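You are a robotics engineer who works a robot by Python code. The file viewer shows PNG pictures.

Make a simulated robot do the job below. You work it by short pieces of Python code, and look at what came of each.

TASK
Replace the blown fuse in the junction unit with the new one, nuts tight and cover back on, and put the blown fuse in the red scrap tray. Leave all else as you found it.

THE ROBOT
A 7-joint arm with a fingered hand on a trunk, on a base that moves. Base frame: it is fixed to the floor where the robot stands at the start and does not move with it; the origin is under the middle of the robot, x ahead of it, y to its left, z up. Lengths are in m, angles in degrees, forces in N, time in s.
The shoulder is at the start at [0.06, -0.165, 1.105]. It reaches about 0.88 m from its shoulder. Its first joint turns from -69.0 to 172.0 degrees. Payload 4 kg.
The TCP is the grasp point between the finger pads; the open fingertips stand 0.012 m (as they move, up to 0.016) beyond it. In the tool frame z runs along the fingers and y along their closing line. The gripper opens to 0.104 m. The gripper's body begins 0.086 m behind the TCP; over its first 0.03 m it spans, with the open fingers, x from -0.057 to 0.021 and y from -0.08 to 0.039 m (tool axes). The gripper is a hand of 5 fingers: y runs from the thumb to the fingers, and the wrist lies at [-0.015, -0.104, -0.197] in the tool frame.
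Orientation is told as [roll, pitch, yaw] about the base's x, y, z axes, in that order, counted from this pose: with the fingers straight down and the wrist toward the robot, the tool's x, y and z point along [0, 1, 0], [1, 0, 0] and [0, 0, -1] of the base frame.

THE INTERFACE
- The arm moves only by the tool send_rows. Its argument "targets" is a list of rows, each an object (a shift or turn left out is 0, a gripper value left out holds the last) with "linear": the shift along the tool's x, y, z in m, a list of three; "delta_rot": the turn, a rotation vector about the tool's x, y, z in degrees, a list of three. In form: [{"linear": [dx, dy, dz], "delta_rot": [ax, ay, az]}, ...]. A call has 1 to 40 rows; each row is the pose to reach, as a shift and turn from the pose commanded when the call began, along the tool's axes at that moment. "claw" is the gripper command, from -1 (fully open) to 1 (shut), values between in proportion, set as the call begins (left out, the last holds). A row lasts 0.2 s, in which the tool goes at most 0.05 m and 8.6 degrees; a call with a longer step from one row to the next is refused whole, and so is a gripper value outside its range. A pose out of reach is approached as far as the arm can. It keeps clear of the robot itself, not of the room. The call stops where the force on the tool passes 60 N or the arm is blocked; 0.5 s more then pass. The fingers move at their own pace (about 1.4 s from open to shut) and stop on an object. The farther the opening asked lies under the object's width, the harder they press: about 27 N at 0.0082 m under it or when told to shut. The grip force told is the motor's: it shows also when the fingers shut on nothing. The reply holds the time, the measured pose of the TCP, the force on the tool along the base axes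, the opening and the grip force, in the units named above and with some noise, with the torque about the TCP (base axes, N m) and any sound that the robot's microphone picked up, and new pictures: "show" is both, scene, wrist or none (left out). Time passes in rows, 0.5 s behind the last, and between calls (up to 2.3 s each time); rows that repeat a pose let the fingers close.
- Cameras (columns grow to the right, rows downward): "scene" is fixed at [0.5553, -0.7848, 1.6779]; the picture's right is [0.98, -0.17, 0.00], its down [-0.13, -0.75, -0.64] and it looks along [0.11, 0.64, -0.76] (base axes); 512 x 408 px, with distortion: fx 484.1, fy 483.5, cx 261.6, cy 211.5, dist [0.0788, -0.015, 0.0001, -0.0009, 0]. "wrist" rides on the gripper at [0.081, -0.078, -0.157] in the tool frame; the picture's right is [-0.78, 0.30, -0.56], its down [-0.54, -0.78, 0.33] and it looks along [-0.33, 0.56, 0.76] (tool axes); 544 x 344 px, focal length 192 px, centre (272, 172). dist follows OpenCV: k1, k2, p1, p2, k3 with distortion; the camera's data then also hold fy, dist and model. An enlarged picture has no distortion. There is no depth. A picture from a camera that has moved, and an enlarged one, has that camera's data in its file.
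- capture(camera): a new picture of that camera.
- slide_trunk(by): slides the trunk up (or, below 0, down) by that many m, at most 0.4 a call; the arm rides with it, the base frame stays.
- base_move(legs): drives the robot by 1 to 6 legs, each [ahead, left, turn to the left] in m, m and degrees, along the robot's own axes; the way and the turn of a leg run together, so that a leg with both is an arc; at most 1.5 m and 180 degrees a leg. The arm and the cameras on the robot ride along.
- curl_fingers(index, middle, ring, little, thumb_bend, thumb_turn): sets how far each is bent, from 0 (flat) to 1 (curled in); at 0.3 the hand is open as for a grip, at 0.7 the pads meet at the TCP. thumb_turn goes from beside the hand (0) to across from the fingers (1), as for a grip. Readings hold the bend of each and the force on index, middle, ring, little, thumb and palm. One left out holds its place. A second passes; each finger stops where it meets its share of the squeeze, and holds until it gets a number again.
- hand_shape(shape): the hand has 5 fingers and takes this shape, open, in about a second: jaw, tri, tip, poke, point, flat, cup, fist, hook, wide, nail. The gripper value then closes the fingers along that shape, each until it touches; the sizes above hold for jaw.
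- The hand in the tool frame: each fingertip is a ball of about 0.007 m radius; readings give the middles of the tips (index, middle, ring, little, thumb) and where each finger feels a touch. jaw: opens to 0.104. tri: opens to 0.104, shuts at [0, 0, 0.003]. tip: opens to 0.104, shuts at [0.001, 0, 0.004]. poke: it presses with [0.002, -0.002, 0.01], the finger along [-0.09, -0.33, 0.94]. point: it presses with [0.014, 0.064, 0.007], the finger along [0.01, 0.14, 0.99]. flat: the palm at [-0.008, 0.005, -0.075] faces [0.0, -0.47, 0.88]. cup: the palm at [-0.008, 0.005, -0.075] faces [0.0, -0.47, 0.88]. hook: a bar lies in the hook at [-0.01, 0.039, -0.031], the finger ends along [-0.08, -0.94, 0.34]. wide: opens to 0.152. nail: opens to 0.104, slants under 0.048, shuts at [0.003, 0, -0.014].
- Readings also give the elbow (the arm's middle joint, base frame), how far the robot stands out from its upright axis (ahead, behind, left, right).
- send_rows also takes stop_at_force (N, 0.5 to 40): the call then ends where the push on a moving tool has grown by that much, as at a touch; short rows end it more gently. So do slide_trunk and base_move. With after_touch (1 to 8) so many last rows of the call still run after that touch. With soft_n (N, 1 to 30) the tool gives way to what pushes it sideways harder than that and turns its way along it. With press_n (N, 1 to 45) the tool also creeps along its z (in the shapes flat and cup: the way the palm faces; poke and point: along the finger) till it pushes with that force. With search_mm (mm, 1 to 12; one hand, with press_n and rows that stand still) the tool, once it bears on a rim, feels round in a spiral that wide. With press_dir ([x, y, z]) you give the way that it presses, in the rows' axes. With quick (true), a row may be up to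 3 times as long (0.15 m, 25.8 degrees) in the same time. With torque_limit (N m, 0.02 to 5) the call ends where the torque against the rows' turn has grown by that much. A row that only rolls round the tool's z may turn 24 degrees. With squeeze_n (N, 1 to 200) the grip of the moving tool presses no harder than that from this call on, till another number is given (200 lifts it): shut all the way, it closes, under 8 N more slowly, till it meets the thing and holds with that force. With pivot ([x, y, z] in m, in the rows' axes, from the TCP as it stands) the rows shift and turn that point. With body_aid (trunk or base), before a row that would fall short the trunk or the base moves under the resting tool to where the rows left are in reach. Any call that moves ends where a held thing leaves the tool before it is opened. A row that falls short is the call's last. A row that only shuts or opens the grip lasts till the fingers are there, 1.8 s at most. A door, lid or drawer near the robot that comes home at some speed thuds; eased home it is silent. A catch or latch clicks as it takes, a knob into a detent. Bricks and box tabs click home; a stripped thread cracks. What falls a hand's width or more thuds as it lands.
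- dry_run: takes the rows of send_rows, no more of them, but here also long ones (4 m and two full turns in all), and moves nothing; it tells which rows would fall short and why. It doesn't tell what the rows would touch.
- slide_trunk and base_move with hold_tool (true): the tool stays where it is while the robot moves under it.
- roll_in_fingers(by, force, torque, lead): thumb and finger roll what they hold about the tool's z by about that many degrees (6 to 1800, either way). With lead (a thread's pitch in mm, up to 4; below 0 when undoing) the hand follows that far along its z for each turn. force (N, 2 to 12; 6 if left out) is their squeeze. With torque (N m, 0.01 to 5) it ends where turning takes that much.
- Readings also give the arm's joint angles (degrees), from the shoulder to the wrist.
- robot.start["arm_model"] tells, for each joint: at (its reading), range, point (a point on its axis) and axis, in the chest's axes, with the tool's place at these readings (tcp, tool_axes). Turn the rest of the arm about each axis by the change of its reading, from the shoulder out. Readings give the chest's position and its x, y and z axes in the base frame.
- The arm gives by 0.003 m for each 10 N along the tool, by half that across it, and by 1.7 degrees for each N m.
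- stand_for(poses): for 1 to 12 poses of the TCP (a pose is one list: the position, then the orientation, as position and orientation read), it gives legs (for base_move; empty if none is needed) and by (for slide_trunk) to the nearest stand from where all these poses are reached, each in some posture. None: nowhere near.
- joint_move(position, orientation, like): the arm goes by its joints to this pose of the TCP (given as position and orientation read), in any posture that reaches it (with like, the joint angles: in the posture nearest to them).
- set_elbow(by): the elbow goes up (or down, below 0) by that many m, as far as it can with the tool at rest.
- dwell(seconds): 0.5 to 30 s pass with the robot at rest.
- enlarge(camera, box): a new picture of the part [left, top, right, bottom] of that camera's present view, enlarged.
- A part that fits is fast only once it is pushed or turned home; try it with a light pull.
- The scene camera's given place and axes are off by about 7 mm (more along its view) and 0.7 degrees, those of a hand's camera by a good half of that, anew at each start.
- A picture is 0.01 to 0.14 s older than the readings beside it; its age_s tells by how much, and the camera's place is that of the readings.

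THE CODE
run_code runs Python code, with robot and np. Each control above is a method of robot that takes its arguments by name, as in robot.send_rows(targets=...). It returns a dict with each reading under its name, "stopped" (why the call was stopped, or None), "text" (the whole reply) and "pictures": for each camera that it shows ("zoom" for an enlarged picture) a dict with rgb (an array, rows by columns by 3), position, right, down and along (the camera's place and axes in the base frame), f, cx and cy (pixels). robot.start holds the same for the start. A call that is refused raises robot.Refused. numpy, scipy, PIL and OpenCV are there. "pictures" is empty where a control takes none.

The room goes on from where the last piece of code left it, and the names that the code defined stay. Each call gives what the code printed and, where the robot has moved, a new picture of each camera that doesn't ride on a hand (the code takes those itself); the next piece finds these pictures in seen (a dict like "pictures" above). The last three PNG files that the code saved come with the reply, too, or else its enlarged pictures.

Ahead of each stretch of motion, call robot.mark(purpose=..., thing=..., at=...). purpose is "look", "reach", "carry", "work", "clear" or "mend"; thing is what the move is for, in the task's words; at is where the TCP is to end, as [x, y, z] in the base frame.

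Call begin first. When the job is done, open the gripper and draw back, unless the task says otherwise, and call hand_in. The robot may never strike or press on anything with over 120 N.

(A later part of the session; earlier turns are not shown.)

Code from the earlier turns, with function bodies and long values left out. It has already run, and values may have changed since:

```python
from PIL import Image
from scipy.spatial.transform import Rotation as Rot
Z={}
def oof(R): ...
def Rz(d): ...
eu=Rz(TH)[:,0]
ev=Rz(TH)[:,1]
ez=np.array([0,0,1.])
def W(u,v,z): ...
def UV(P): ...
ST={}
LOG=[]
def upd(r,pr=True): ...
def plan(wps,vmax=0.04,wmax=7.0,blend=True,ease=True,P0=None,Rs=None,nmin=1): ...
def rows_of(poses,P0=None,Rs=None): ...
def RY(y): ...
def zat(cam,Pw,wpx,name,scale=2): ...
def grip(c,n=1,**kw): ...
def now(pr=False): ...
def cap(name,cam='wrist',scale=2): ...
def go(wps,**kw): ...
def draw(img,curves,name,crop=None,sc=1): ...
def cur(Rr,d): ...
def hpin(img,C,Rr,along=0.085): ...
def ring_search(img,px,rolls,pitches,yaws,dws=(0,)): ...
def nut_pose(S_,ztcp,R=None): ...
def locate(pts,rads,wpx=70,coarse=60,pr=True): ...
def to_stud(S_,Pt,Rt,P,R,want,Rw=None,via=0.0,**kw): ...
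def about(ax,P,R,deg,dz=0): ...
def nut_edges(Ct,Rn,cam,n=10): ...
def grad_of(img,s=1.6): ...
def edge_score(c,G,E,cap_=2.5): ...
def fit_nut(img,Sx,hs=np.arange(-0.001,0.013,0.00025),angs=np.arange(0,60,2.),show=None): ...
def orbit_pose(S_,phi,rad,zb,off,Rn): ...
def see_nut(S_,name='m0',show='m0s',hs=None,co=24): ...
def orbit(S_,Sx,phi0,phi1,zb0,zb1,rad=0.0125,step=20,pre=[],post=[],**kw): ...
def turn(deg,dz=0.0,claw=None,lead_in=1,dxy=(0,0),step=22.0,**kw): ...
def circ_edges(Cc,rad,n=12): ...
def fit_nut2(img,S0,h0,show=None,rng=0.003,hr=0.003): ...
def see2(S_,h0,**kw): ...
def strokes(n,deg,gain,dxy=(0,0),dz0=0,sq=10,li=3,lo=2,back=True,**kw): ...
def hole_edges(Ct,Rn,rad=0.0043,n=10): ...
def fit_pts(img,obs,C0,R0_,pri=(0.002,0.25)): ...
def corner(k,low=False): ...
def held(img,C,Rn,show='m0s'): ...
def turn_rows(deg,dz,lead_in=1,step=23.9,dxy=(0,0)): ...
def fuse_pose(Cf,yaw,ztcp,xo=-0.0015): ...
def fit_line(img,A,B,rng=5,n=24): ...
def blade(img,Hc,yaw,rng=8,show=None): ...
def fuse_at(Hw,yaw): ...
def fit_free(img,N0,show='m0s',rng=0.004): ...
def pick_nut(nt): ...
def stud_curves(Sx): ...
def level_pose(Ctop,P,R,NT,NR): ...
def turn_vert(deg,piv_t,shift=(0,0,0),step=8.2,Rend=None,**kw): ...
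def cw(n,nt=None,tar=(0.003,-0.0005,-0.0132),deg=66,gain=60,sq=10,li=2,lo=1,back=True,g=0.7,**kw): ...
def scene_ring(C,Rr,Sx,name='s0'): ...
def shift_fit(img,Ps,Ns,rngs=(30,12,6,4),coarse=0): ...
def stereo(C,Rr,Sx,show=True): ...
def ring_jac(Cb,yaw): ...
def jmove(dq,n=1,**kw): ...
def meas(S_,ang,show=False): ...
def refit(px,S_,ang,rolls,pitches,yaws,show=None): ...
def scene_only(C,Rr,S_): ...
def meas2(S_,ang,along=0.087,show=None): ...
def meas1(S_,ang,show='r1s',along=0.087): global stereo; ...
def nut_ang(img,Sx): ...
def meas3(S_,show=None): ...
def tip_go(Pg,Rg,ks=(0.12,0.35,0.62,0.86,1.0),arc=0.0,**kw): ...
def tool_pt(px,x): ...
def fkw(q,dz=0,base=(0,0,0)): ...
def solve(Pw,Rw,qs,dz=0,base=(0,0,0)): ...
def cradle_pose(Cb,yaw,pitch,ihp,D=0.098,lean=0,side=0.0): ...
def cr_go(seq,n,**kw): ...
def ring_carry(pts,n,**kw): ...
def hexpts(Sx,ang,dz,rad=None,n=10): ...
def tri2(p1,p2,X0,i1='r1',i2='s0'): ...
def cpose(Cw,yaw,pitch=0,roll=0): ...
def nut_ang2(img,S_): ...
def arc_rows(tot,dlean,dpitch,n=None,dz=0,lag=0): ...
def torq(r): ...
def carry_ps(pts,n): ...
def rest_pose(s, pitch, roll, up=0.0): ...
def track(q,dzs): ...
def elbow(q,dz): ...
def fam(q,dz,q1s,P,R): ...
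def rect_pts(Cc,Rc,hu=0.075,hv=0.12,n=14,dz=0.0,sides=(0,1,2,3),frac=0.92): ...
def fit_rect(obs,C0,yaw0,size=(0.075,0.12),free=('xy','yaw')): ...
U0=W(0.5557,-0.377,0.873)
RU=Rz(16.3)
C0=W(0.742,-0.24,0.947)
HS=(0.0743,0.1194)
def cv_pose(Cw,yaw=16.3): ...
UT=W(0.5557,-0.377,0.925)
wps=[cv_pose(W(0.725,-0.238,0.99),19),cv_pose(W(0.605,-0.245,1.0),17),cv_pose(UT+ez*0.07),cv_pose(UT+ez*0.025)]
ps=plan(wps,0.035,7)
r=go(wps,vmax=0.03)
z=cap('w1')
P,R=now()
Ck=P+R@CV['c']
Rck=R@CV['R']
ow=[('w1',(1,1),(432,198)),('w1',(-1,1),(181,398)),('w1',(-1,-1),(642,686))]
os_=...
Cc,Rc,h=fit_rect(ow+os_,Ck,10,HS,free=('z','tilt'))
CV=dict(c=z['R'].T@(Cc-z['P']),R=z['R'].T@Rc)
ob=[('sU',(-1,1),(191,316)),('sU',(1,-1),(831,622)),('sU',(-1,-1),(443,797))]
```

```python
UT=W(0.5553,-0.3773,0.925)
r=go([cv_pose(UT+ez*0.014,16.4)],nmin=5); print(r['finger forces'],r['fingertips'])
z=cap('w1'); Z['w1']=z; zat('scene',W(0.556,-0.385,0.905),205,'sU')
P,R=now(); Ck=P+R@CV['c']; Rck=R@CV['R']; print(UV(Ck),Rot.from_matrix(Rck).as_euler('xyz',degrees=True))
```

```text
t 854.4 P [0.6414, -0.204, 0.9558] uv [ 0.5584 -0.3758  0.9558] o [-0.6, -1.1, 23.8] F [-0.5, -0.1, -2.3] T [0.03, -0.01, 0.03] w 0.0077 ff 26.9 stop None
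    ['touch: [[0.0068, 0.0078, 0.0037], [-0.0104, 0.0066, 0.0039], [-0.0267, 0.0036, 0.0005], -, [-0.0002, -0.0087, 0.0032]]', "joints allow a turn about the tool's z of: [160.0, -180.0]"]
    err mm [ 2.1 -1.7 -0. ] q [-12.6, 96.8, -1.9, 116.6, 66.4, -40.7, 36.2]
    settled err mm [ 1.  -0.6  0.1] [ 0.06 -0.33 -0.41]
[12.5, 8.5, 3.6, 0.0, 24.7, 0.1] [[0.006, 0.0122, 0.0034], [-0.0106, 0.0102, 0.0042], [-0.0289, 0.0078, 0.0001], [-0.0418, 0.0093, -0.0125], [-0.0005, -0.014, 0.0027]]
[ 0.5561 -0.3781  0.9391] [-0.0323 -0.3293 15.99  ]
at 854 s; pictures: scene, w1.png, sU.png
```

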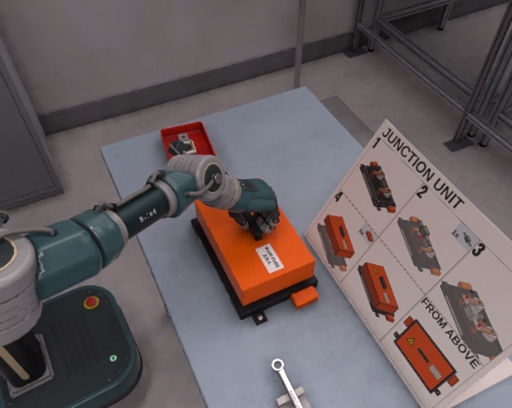

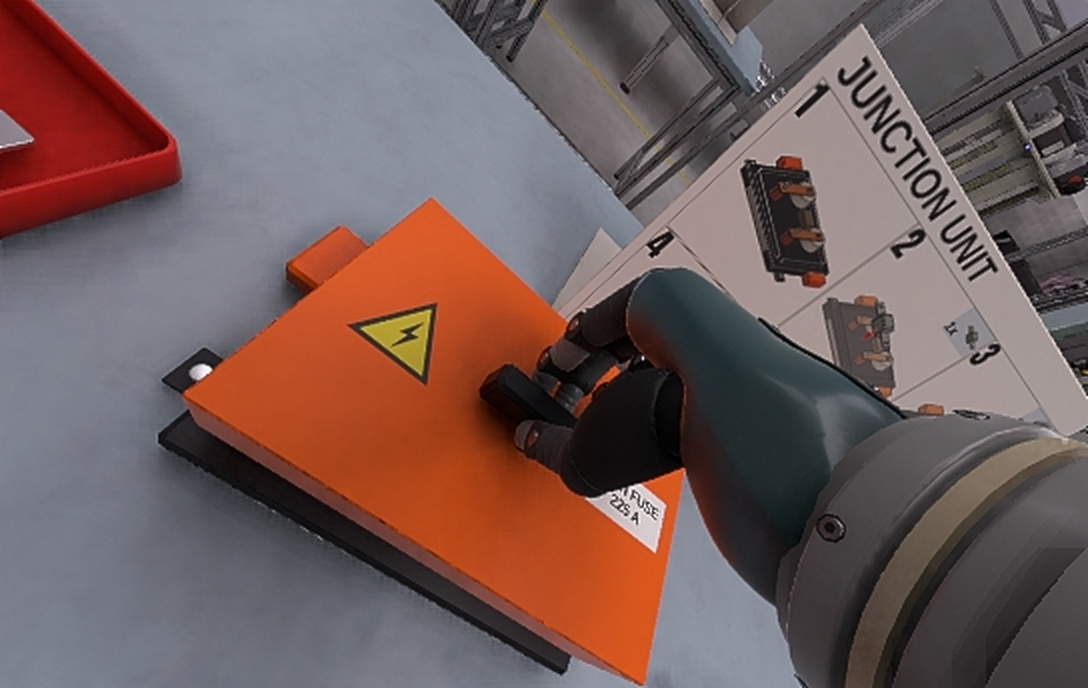

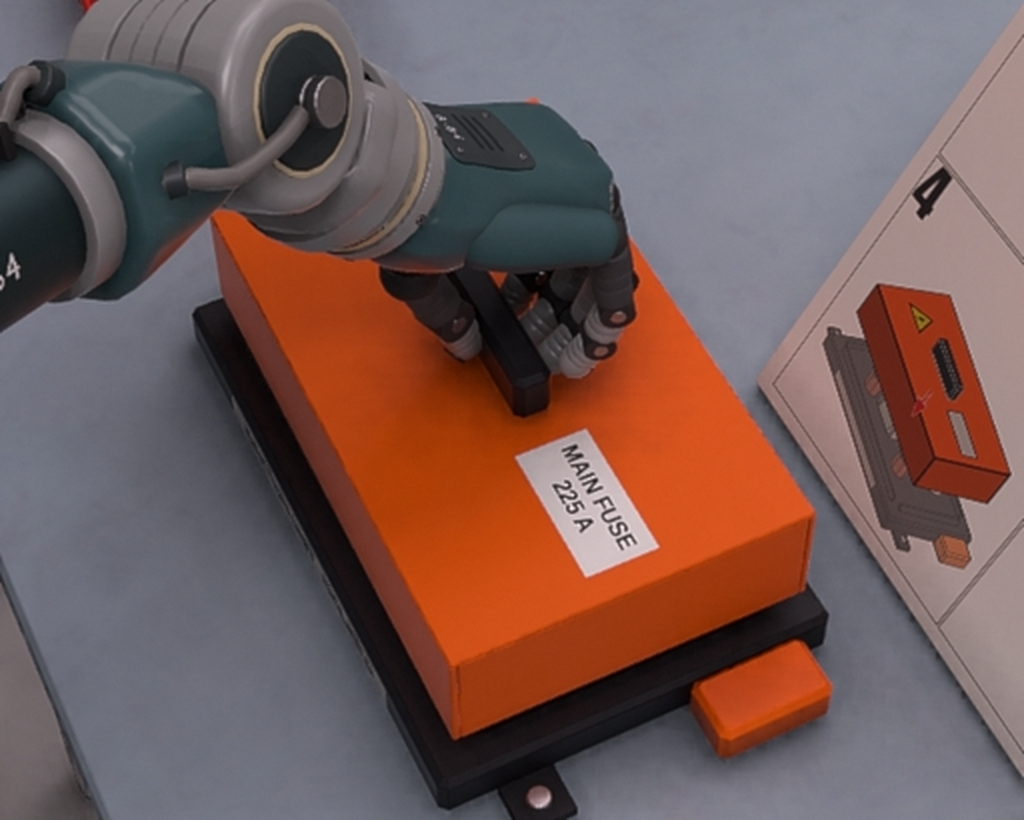

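```python
os_=[('sU',(-1,1),(211,215)),('sU',(-1,-1),(452,666)),('sU',(1,-1),(815,513)),('sU',(-1,-1,-0.0515),(454,741)),('sU',(1,-1,-0.0515),(804,590))]
fit_rect(os_,Ck,16,HS,free=('z','tilt')); Cc,Rc,h=fit_rect(ow+os_,Ck,16,HS,free=('z','tilt'))
ob=[('sU',(-1,1),(191,309)),('sU',(1,-1),(831,615)),('sU',(-1,-1),(443,790))]
obw=[('w1',(-1,1),(157,433)),('w1',(-1,-1),(569,660))]
fit_rect(ob,U0,16.3,(0.0838,0.1283),free=()); fit_rect(obw,U0,16.3,(0.0838,0.1283),free=()); Cu,Ru,_=fit_rect(ob+obw,U0,16.3,(0.0838,0.1283),free=('z',))
print(UV(Cc)-UV(Cu))
```

```text
centre [ 0.5562 -0.3787  0.9385] rpy [-0.63 -0.03 15.84] half [0.0743 0.1194] res [-0.8  0.2 -1.1  0.1  0.2  0.9  1.4 -1.5  0.3  0.4]
centre [ 0.5561 -0.3782  0.9383] rpy [-0.21 -0.39 15.89] half [0.0743 0.1194] res [-1.1  1.3  1.9 -0.5  0.5 -0.2 -1.7 -0.7 -1.4  1.3 -0.7  0.7  1.4 -1.5 -0.3 -1. ]
centre [ 0.5546 -0.3782  0.873 ] rpy [ 0.    0.   16.57] half [0.0838 0.1283] res [-0.   0.8 -0.3  0.7  0.3 -1.2]
centre [ 0.5602 -0.3731  0.873 ] rpy [ 0.    0.   17.59] half [0.0838 0.1283] res [-0.2 -0.2  0.5  0.1]
centre [ 0.5573 -0.3748  0.8677] rpy [ 0.    0.   16.66] half [0.0838 0.1283] res [ 3.9  1.3  0.2 -1.7  3.9 -4.5  0.6  3.7 -7.1  7.6]
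[-0.0012 -0.0034  0.0705]
at 854 s; pictures: none, as the robot has not moved
```

```python
P,R=now(); Ck=P+R@CV['c']; Rck=R@CV['R']; ps=[]
for k,dz_ in ((0.6,0.002),(1,0.005),(1,0.008),(1,0.011),(1,0.0135),(1,0.016),(1,0.018)):
    Rk=Rot.from_rotvec(k*np.radians(0.55*ez+0.3*eu+0.2*ev)).as_matrix()@R; Cn=Ck+k*(-0.001*eu+0.001*ev)-ez*dz_; ps.append((Cn-Rk@CV['c'],Rk))
r=upd(robot.send_rows(targets=rows_of(ps),stop_at_force=8)); print(r['finger forces'],r['fingertips'])
z=cap('w1'); Z['w1']=z; zat('scene',W(0.556,-0.385,0.905),205,'sU')
P,R=now(); Ck=P+R@CV['c']; Rck=R@CV['R']; print(UV(Ck),Rot.from_matrix(Rck).as_euler('xyz',degrees=True))
```

```text
t 856.2 P [0.6392, -0.201, 0.9416] uv [ 0.5571 -0.3723  0.9416] o [-0.2, -0.8, 24.3] F [-0.2, 0.4, 3.6] T [0.02, 0.02, -0.01] w 0.0079 ff 27.0 stop None
    ['touch: [[0.0069, 0.0077, 0.0041], [-0.01, 0.0051, 0.0043], [-0.0274, 0.0027, 0.0003], -, [0.0003, -0.0091, 0.0025]]', "joints allow a turn about the tool's z of: [160.0, -10.0]"]
[13.2, 8.5, 3.7, 0.0, 25.9, 0.0] [[0.006, 0.0122, 0.0034], [-0.0125, 0.0093, 0.0042], [-0.0289, 0.0078, 0.0001], [-0.0418, 0.0093, -0.0125], [-0.0003, -0.0144, 0.0034]]
[ 0.5553 -0.3755  0.9245] [ 0.1063  0.0572 16.5942]
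at 856 s; pictures: scene, w1.png, sU.png
```

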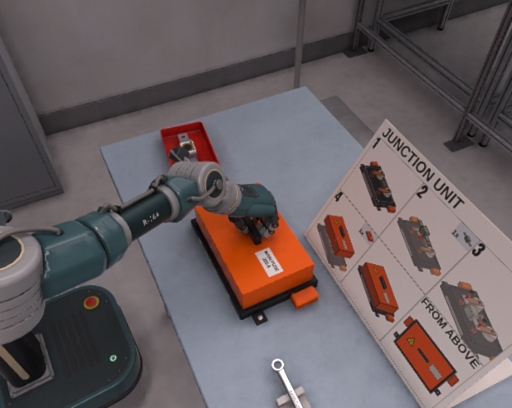

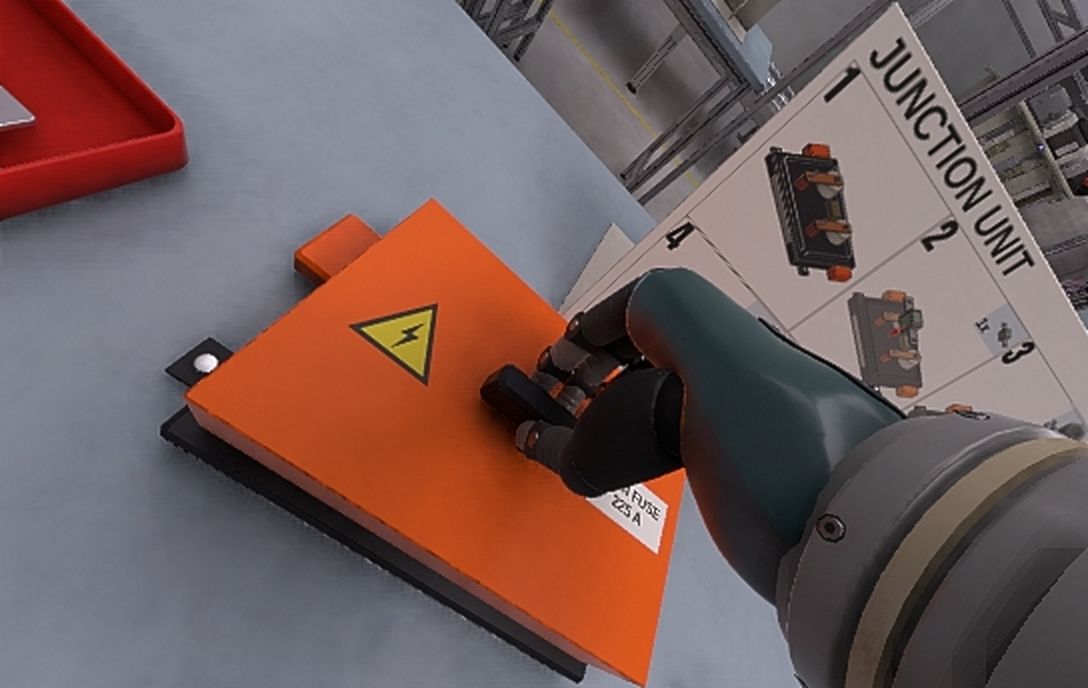

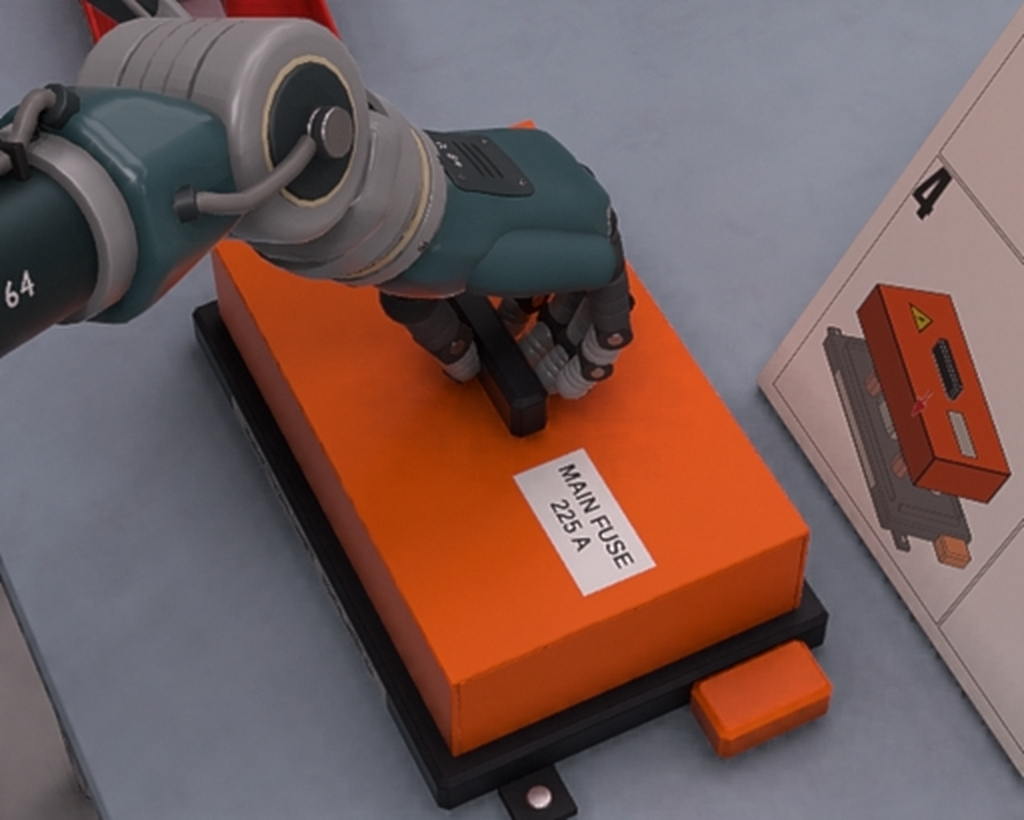

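```python
os_=[('sU',(-1,-1),(453,684)),('sU',(1,-1),(810,531)),('sU',(-1,-1,-0.0515),(455,757)),('sU',(1,-1,-0.0515),(800,607)),('sU',(-1,1,-0.0515),(219,314)),('sU',(1,1),(531,120))]
ow=[('w1',(1,1),(433,198)),('w1',(-1,1),(184,396)),('w1',(-1,-1),(643,687))]
fit_rect(os_,Ck,16,HS,free=('z','tilt')); fit_rect(ow+os_,Ck,16,HS,free=('z','tilt'))
print({k:v for k,v in LOG[5].items() if k not in ('fingertips','joint angles','chest axes')})
print(ST['r']['text'])
im0=robot.start['pictures']['scene']['rgb']; Image.fromarray(im0).crop((160,170,360,340)).resize((1000,850),Image.LANCZOS).save('start.png')
im1=robot.capture(camera='scene')['pictures']['scene']['rgb']; Image.fromarray(im1).crop((160,170,360,340)).resize((1000,850),Image.LANCZOS).save('now.png')
```

```text
centre [ 0.5546 -0.3795  0.9283] rpy [-0.42  0.42 16.34] half [0.0743 0.1194] res [-1.   0.3  1.5  0.5  0.2 -0.6 -0.2 -0.4  0.7 -0.4 -1.2  0.6]
centre [ 0.5557 -0.3765  0.9239] rpy [ 0.04  0.09 16.39] half [0.0743 0.1194] res [ 0.1  1.8  2.7  0.9  0.8 -1.1 -0.9  0.9 -1.   0.7  0.5 -1.7 -2.5 -1.8  1.6 -1.2 -2.2  0.1]
{'stopped': None, 'clock': 14.2, 'position': [0.6399, -0.2027, 1.022], 'orientation': [-0.1, 0.2, 16.4], 'wrist_force': [-0.5, -0.7, -2.2], 'torque': [-0.01, 0.01, 0.02], 'gripper_width': 0.0073, 'finger_force': 27.3, 'shape': 'jaw', 'bend': [0.66, 0.67, 0.69, 0.71, 0.64, 1.0], 'finger forces': [16.4, 6.6, 2.0, 0.0, 24.9, 0.1], 'touch': [[0.0051, 0.0077, 0.0037], [-0.0096, 0.006, 0.0041], [-0.0266, 0.0039, 0.0], None, [0.0018, -0.0087, 0.0018]], 'elbow': [0.3159, -0.4699, 1.2425], "joints allow a turn about the tool's z of": [140.0, -200.0], 'trunk travel left (down, up)': [-0.738, 0.172], 'robot x, y, heading': [0.0615, -0.0191, 20.1], 'stands out': [0.528, 0.24, 0.24, 0.575], 'chest position': [0.0696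, -0.027, 1.2438], 'heard': 'pop'}
clock: 856.2
position: [0.6392, -0.201, 0.9416]
orientation: [-0.2, -0.8, 24.3]
wrist_force: [-0.2, 0.4, 3.6]
torque: [0.02, 0.02, -0.01]
gripper_width: 0.0079
finger_force: 27.0
shape: jaw
bend: [0.67, 0.68, 0.7, 0.7, 0.65, 1.0]
finger forces: [13.2, 8.5, 3.7, 0.0, 25.9, 0.0]
fingertips: [[0.006, 0.0122, 0.0034], [-0.0125, 0.0093, 0.0042], [-0.0289, 0.0078, 0.0001], [-0.0418, 0.0093, -0.0125], [-0.0003, -0.0144, 0.0034]]
touch: [[0.0069, 0.0077, 0.0041], [-0.01, 0.0051, 0.0043], [-0.0274, 0.0027, 0.0003], -, [0.0003, -0.0091, 0.0025]]
joint angles: [-20.7, 97.3, 3.3, 115.7, 65.1, -38.1, 37.1]
elbow: [0.3243, -0.4664, 1.2402]
joints allow a turn about the tool's z of: [160.0, -10.0]
trunk travel left (down, up): [-0.701, 0.209]
robot x, y, heading: [0.0668, -0.0252, 19.9]
stands out: [0.53, 0.24, 0.24, 0.576]
chest position: [0.0676, -0.0259, 1.2078]
chest axes: [[0.9408, 0.339, -0.0008], [-0.339, 0.9408, 0.0034], [0.0019, -0.003, 1.0]]
at 856 s; pictures: start.png, now.png
```

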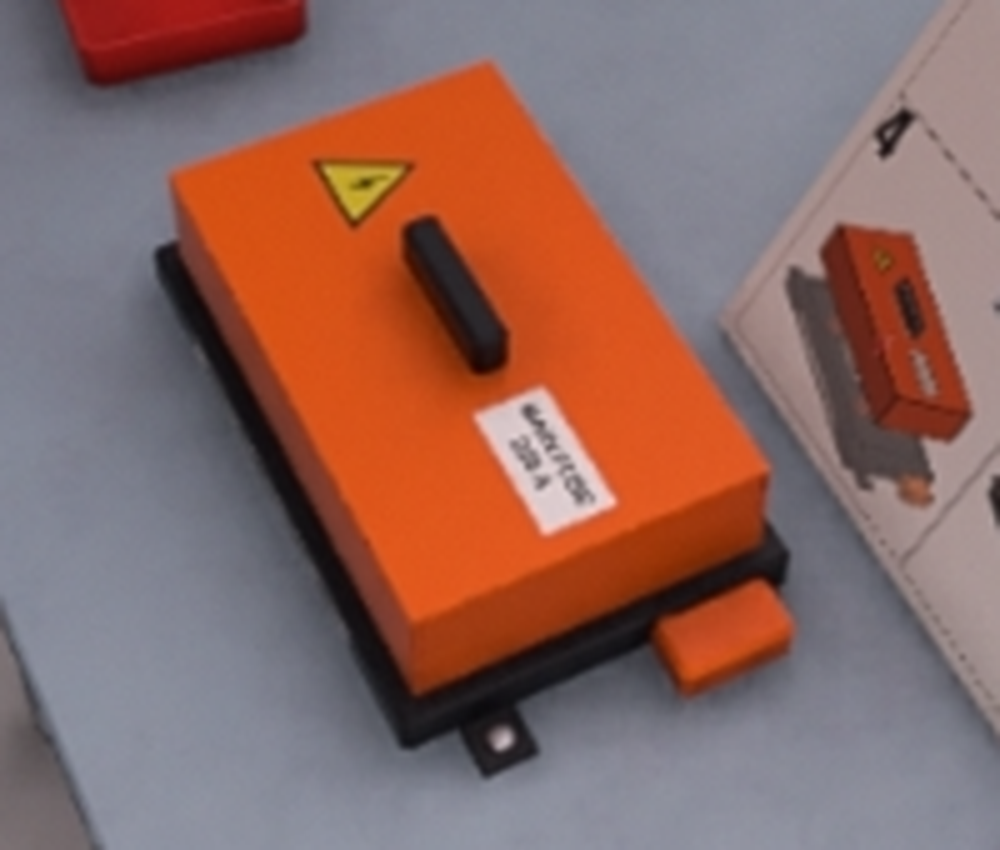

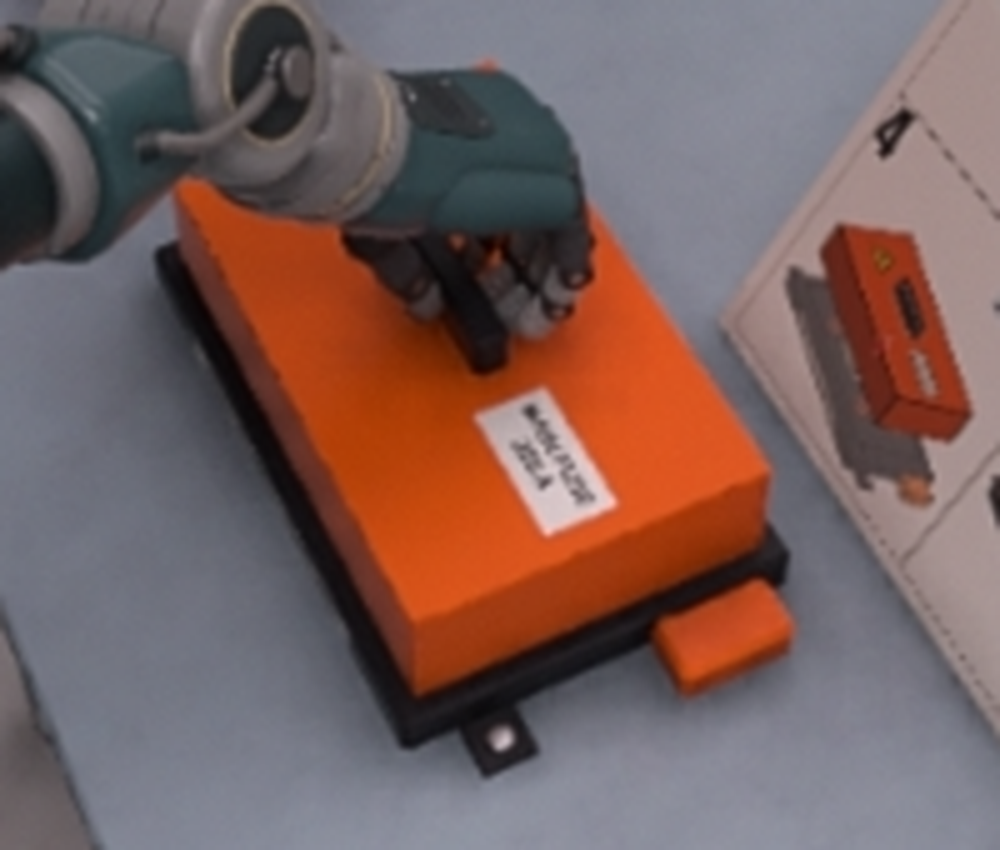

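```python
P,R=now()
robot.mark(purpose='work',thing='press the cover home',at=[float(x) for x in P])
r=upd(robot.send_rows(targets=[{'linear':[0,0,0]}]*5,press_n=22)); print(r['finger forces'],r['fingertips'],r.get('heard'))
z=cap('w1'); Z['w1']=z; zat('scene',W(0.556,-0.385,0.905),205,'sU')
```

```text
t 857.3 P [0.6397, -0.2017, 0.9402] uv [ 0.5574 -0.3731  0.9402] o [-0.3, -1.4, 24.5] F [-2.7, -3.8, 20.1] T [-0.09, 0.08, 0.01] w 0.0087 ff 27.0 stop None
    ['mean force: [-2.65, -1.98, 15.4]', 'touch: [[0.0062, 0.0082, 0.003], [-0.0113, 0.0054, 0.003], [-0.026, 0.0029, 0.0005], -, [0.0003, -0.0086, 0.0025]]', "joints allow a turn about the tool's z of: [160.0, -10.0]"]
[14.9, 8.8, 3.6, 0.1, 31.0, 0.0] [[0.0061, 0.0123, 0.0026], [-0.0117, 0.0101, 0.0028], [-0.0273, 0.008, -0.0008], [-0.0418, 0.0093, -0.0125], [0.0008, -0.0141, 0.0021]] None
at 857 s; pictures: scene, w1.png, sU.png
```

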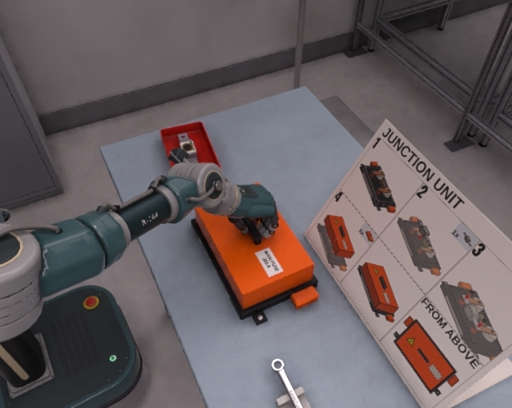

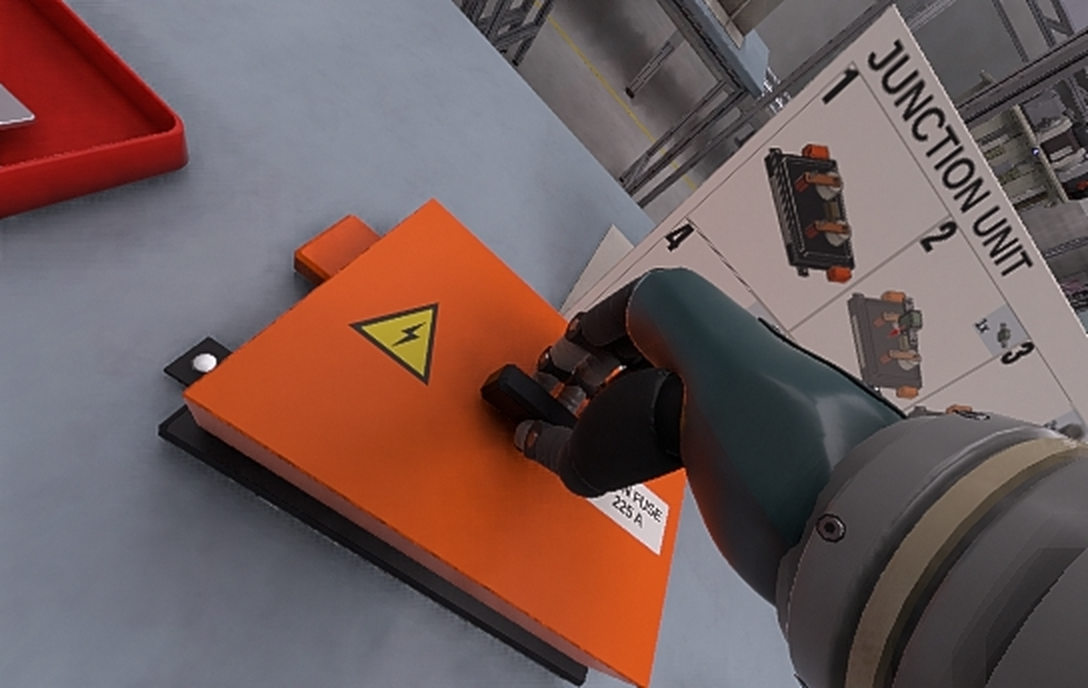

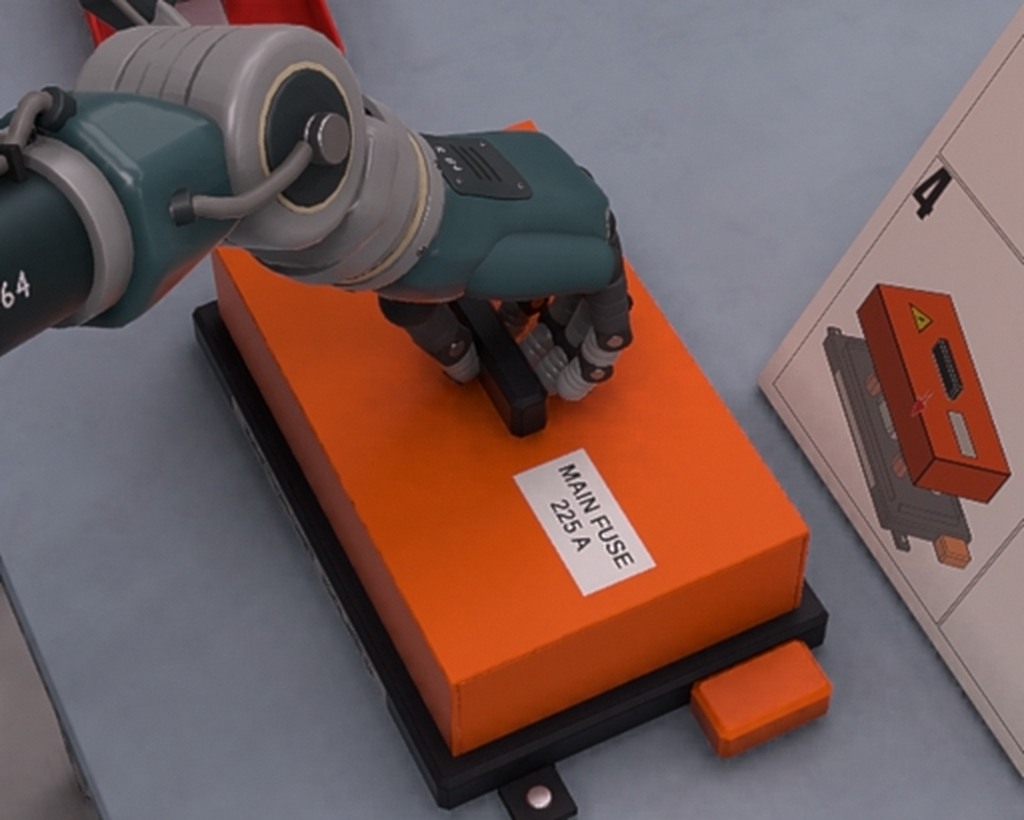

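```python
r=upd(robot.send_rows(targets=[{'linear':[0,0,0]}]*6,press_n=35)); print(r['finger forces'],r['fingertips'],r.get('heard'))
zat('scene',W(0.556,-0.385,0.905),205,'sU')
print([(l['clock'],l['heard']) for l in LOG if 'heard' in l])
```

```text
t 858.7 P [0.6418, -0.2013, 0.9384] uv [ 0.5595 -0.3733  0.9384] o [-0.4, -1.6, 24.6] F [-5.2, -6.6, 31.7] T [-0.08, 0.12, 0.02] w 0.0101 ff 26.9 stop None
    ['mean force: [-5.09, -5.74, 29.32]', 'touch: [[0.006, 0.0072, 0.0026], [-0.0107, 0.0041, 0.0015], [-0.0269, 0.0019, 0.0008], -, [0.0002, -0.0109, 0.0029]]', "joints allow a turn about the tool's z of: [160.0, -10.0]", 'heard: snap']
[15.5, 8.3, 2.7, 0.1, 33.6, 0.0] [[0.0056, 0.0099, 0.0026], [-0.0117, 0.0087, 0.002], [-0.0272, 0.0068, -0.0003], [-0.0418, 0.0093, -0.0125], [0.0007, -0.015, 0.0028]] snap
[(14.2, 'pop'), (858.7, 'snap')]
at 859 s; pictures: scene, sU.png
```

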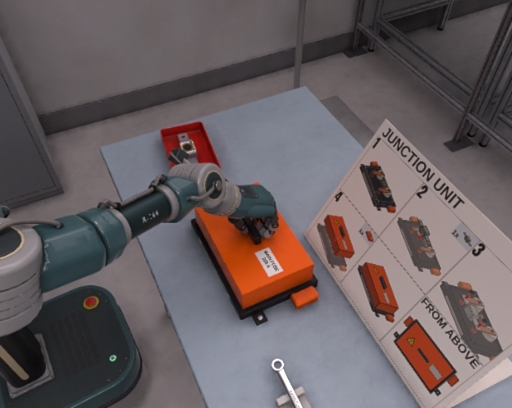

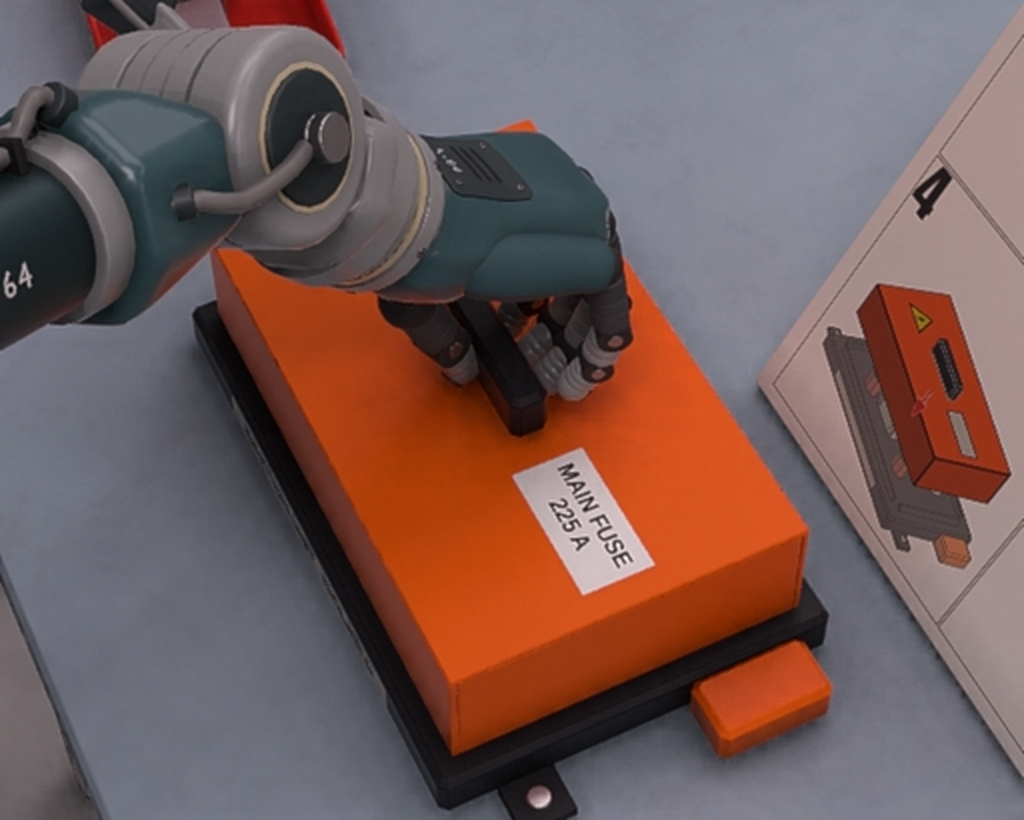

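```python
robot.mark(purpose='clear',thing='cover',at=[float(x) for x in W(0.43,-0.36,1.06)])
r=upd(robot.send_rows(targets=[{'linear':[0,0,0]}]*3,press_n=4)); print(r.get('heard'))
r=grip(-0.1); print(r['finger forces'],r.get('heard'))
P,R=now()
if max(r['finger forces'])<1:
    wps=[(P+ez*0.05,R),(W(0.42,-0.33,1.07),RY(20))]
    ps=plan(wps,0.035,7); print(robot.dry_run(targets=rows_of(ps))['text'].split('\n')[0])
    r=go(wps,vmax=0.035,claw=-1); print(r.get('heard'))
z=cap('w1'); zat('scene',W(0.556,-0.385,0.905),205,'sU')
```

```text
t 859.6 P [0.6409, -0.2004, 0.9393] uv [ 0.5589 -0.3722  0.9393] o [0.0, -0.9, 24.4] F [-0.5, -0.2, 2.7] T [0.0, -0.01, 0.03] w 0.0096 ff 27.0 stop None
    ['mean force: [-2.79, -1.87, 12.35]', 'touch: [[0.0064, 0.0072, 0.0028], [-0.0115, 0.0056, 0.0031], [-0.0259, 0.0013, -0.0006], -, [0.0003, -0.0101, 0.0031]]', "joints allow a turn about the tool's z of: [160.0, -10.0]"]
None
t 862.7 P [0.6394, -0.2002, 0.9388] uv [ 0.5575 -0.3716  0.9388] o [0.0, -0.7, 24.4] F [0.2, -0.7, 0.3] T [0.01, -0.01, 0.01] w 0.0569 ff 0.1 stop None
    ['mean force: [0.03, 0.48, -0.18]', "joints allow a turn about the tool's z of: [160.0, -10.0]"]
[0.0, 0.1, 0.1, 0.1, 0.0, 0.1] None
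every row is in reach
t 865.5 P [0.4962, -0.1996, 1.0689] uv [ 0.4202 -0.3308  1.0689] o [0.1, 0.1, 20.2] F [-0.7, -0.3, -1.0] T [0.02, 0.04, -0.02] w 0.0976 ff 0.0 stop None
    ["joints allow a turn about the tool's z of: [0.0, 0.0]"]
    err mm [ 0.5 -0.7 -1.1] q [29.3, 131.0, -35.5, 143.3, 85.1, -32.2, 44.5]
    settled err mm [-0.8 -1.8 -1.6] [-0.07  0.02 -0.04]
None
at 867 s; pictures: scene, w1.png, sU.png
```

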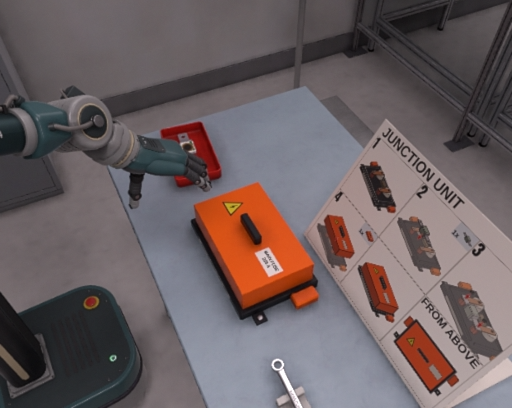

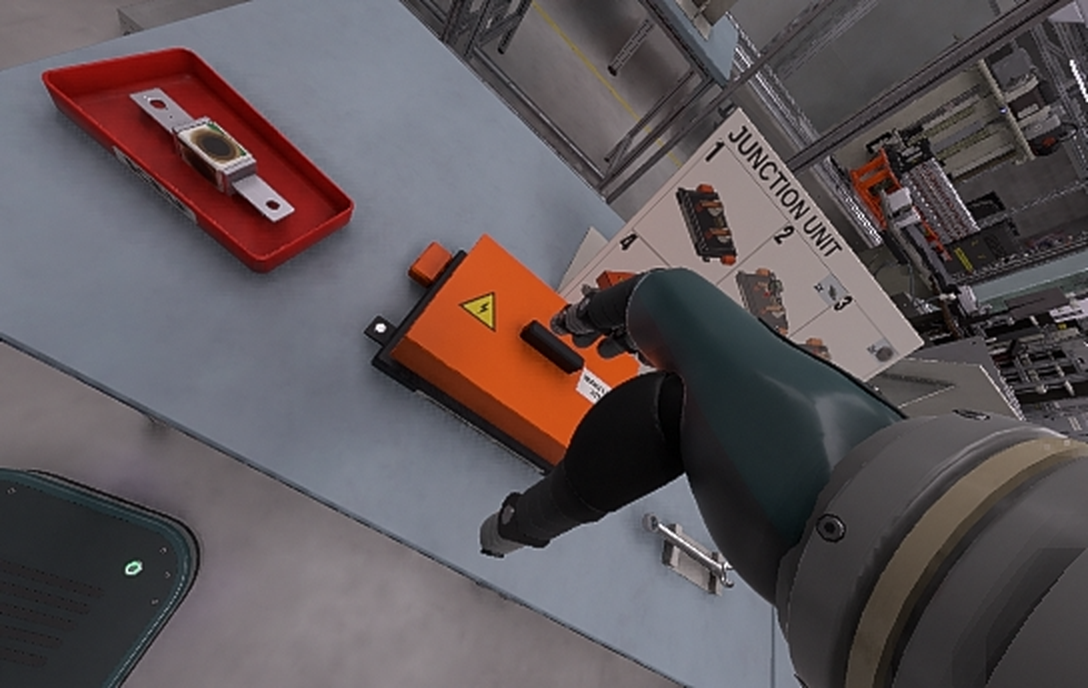

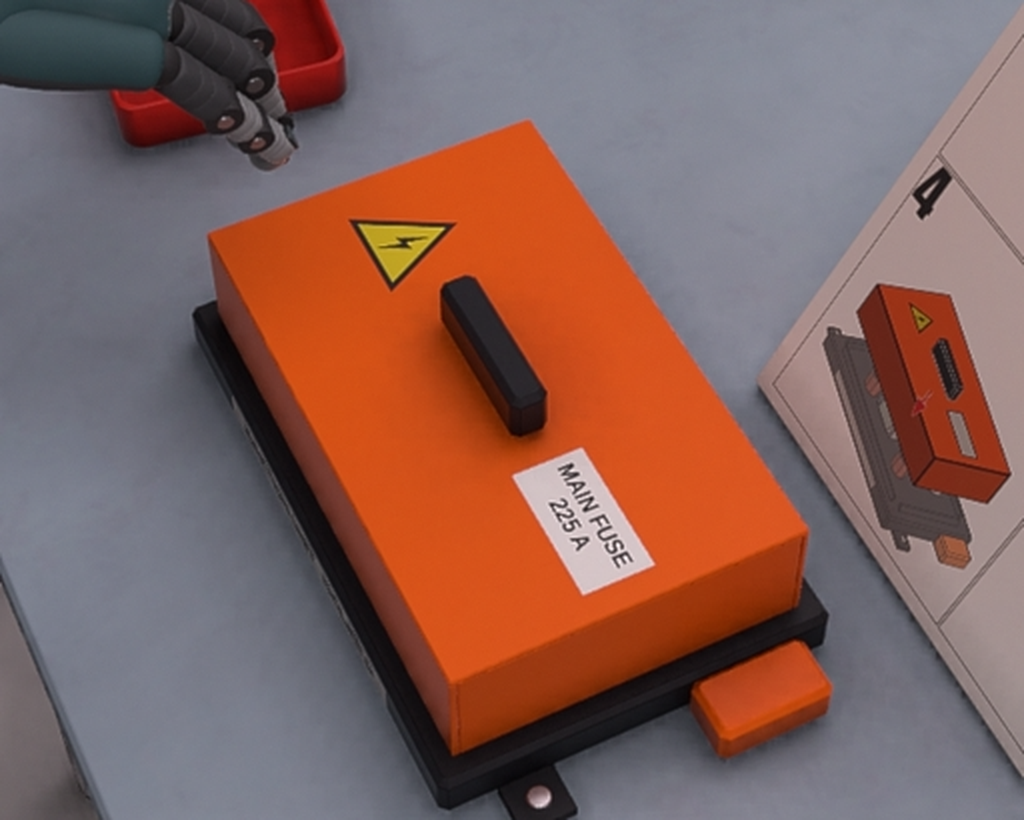

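```python
im0=robot.start['pictures']['scene']['rgb']; im1=robot.capture(camera='scene')['pictures']['scene']['rgb']
Image.fromarray(np.concatenate([im0,im1],1)).resize((1536,612),Image.LANCZOS).save('cmp.png')
zat('wrist',W(0.488,-0.70,0.87),110,'wsp')
```

```text
at 870 s; pictures: cmp.png, wsp.png
```

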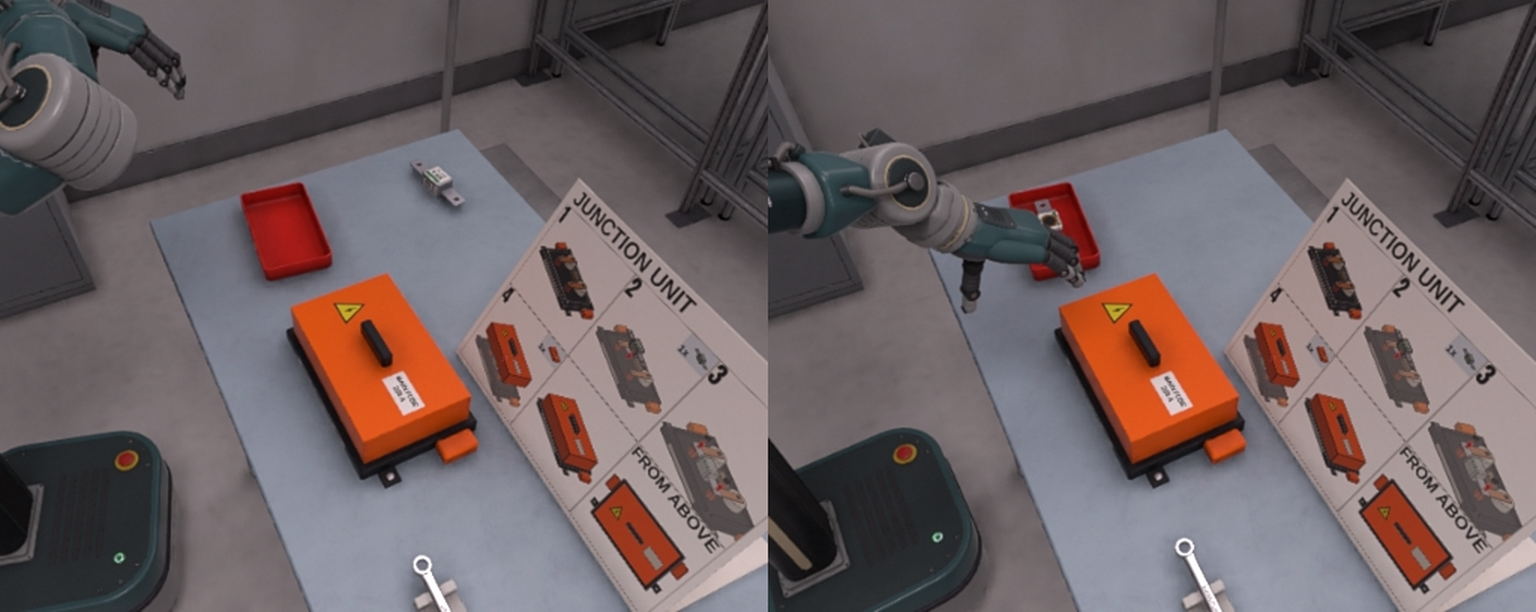

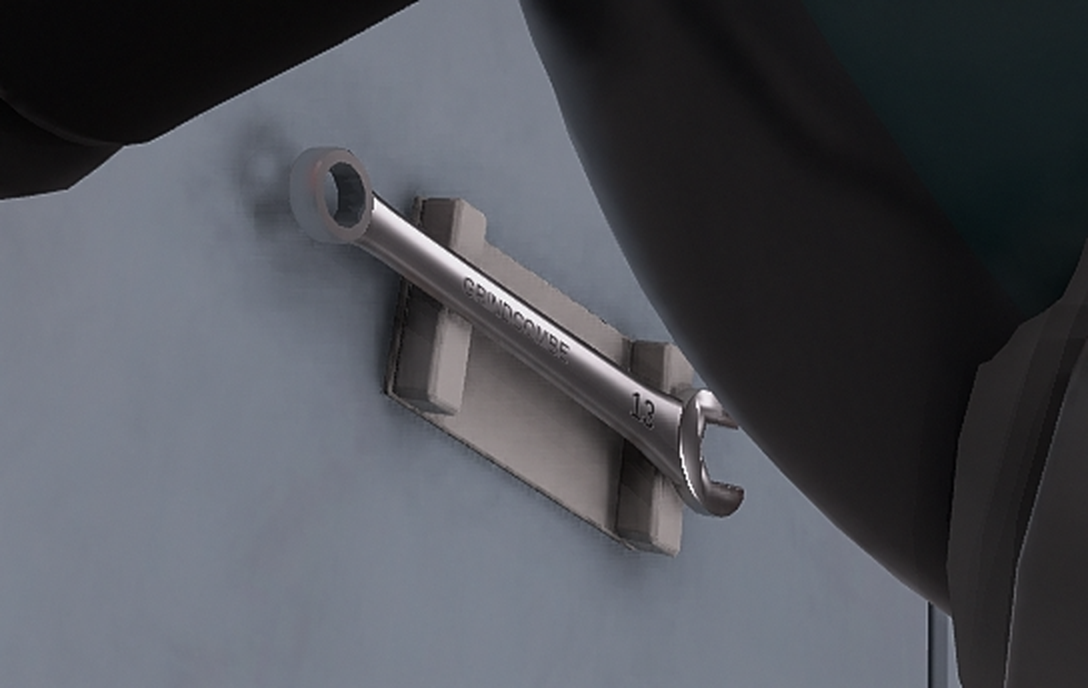

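Request:
hand_in()

```text
Handed in.
```

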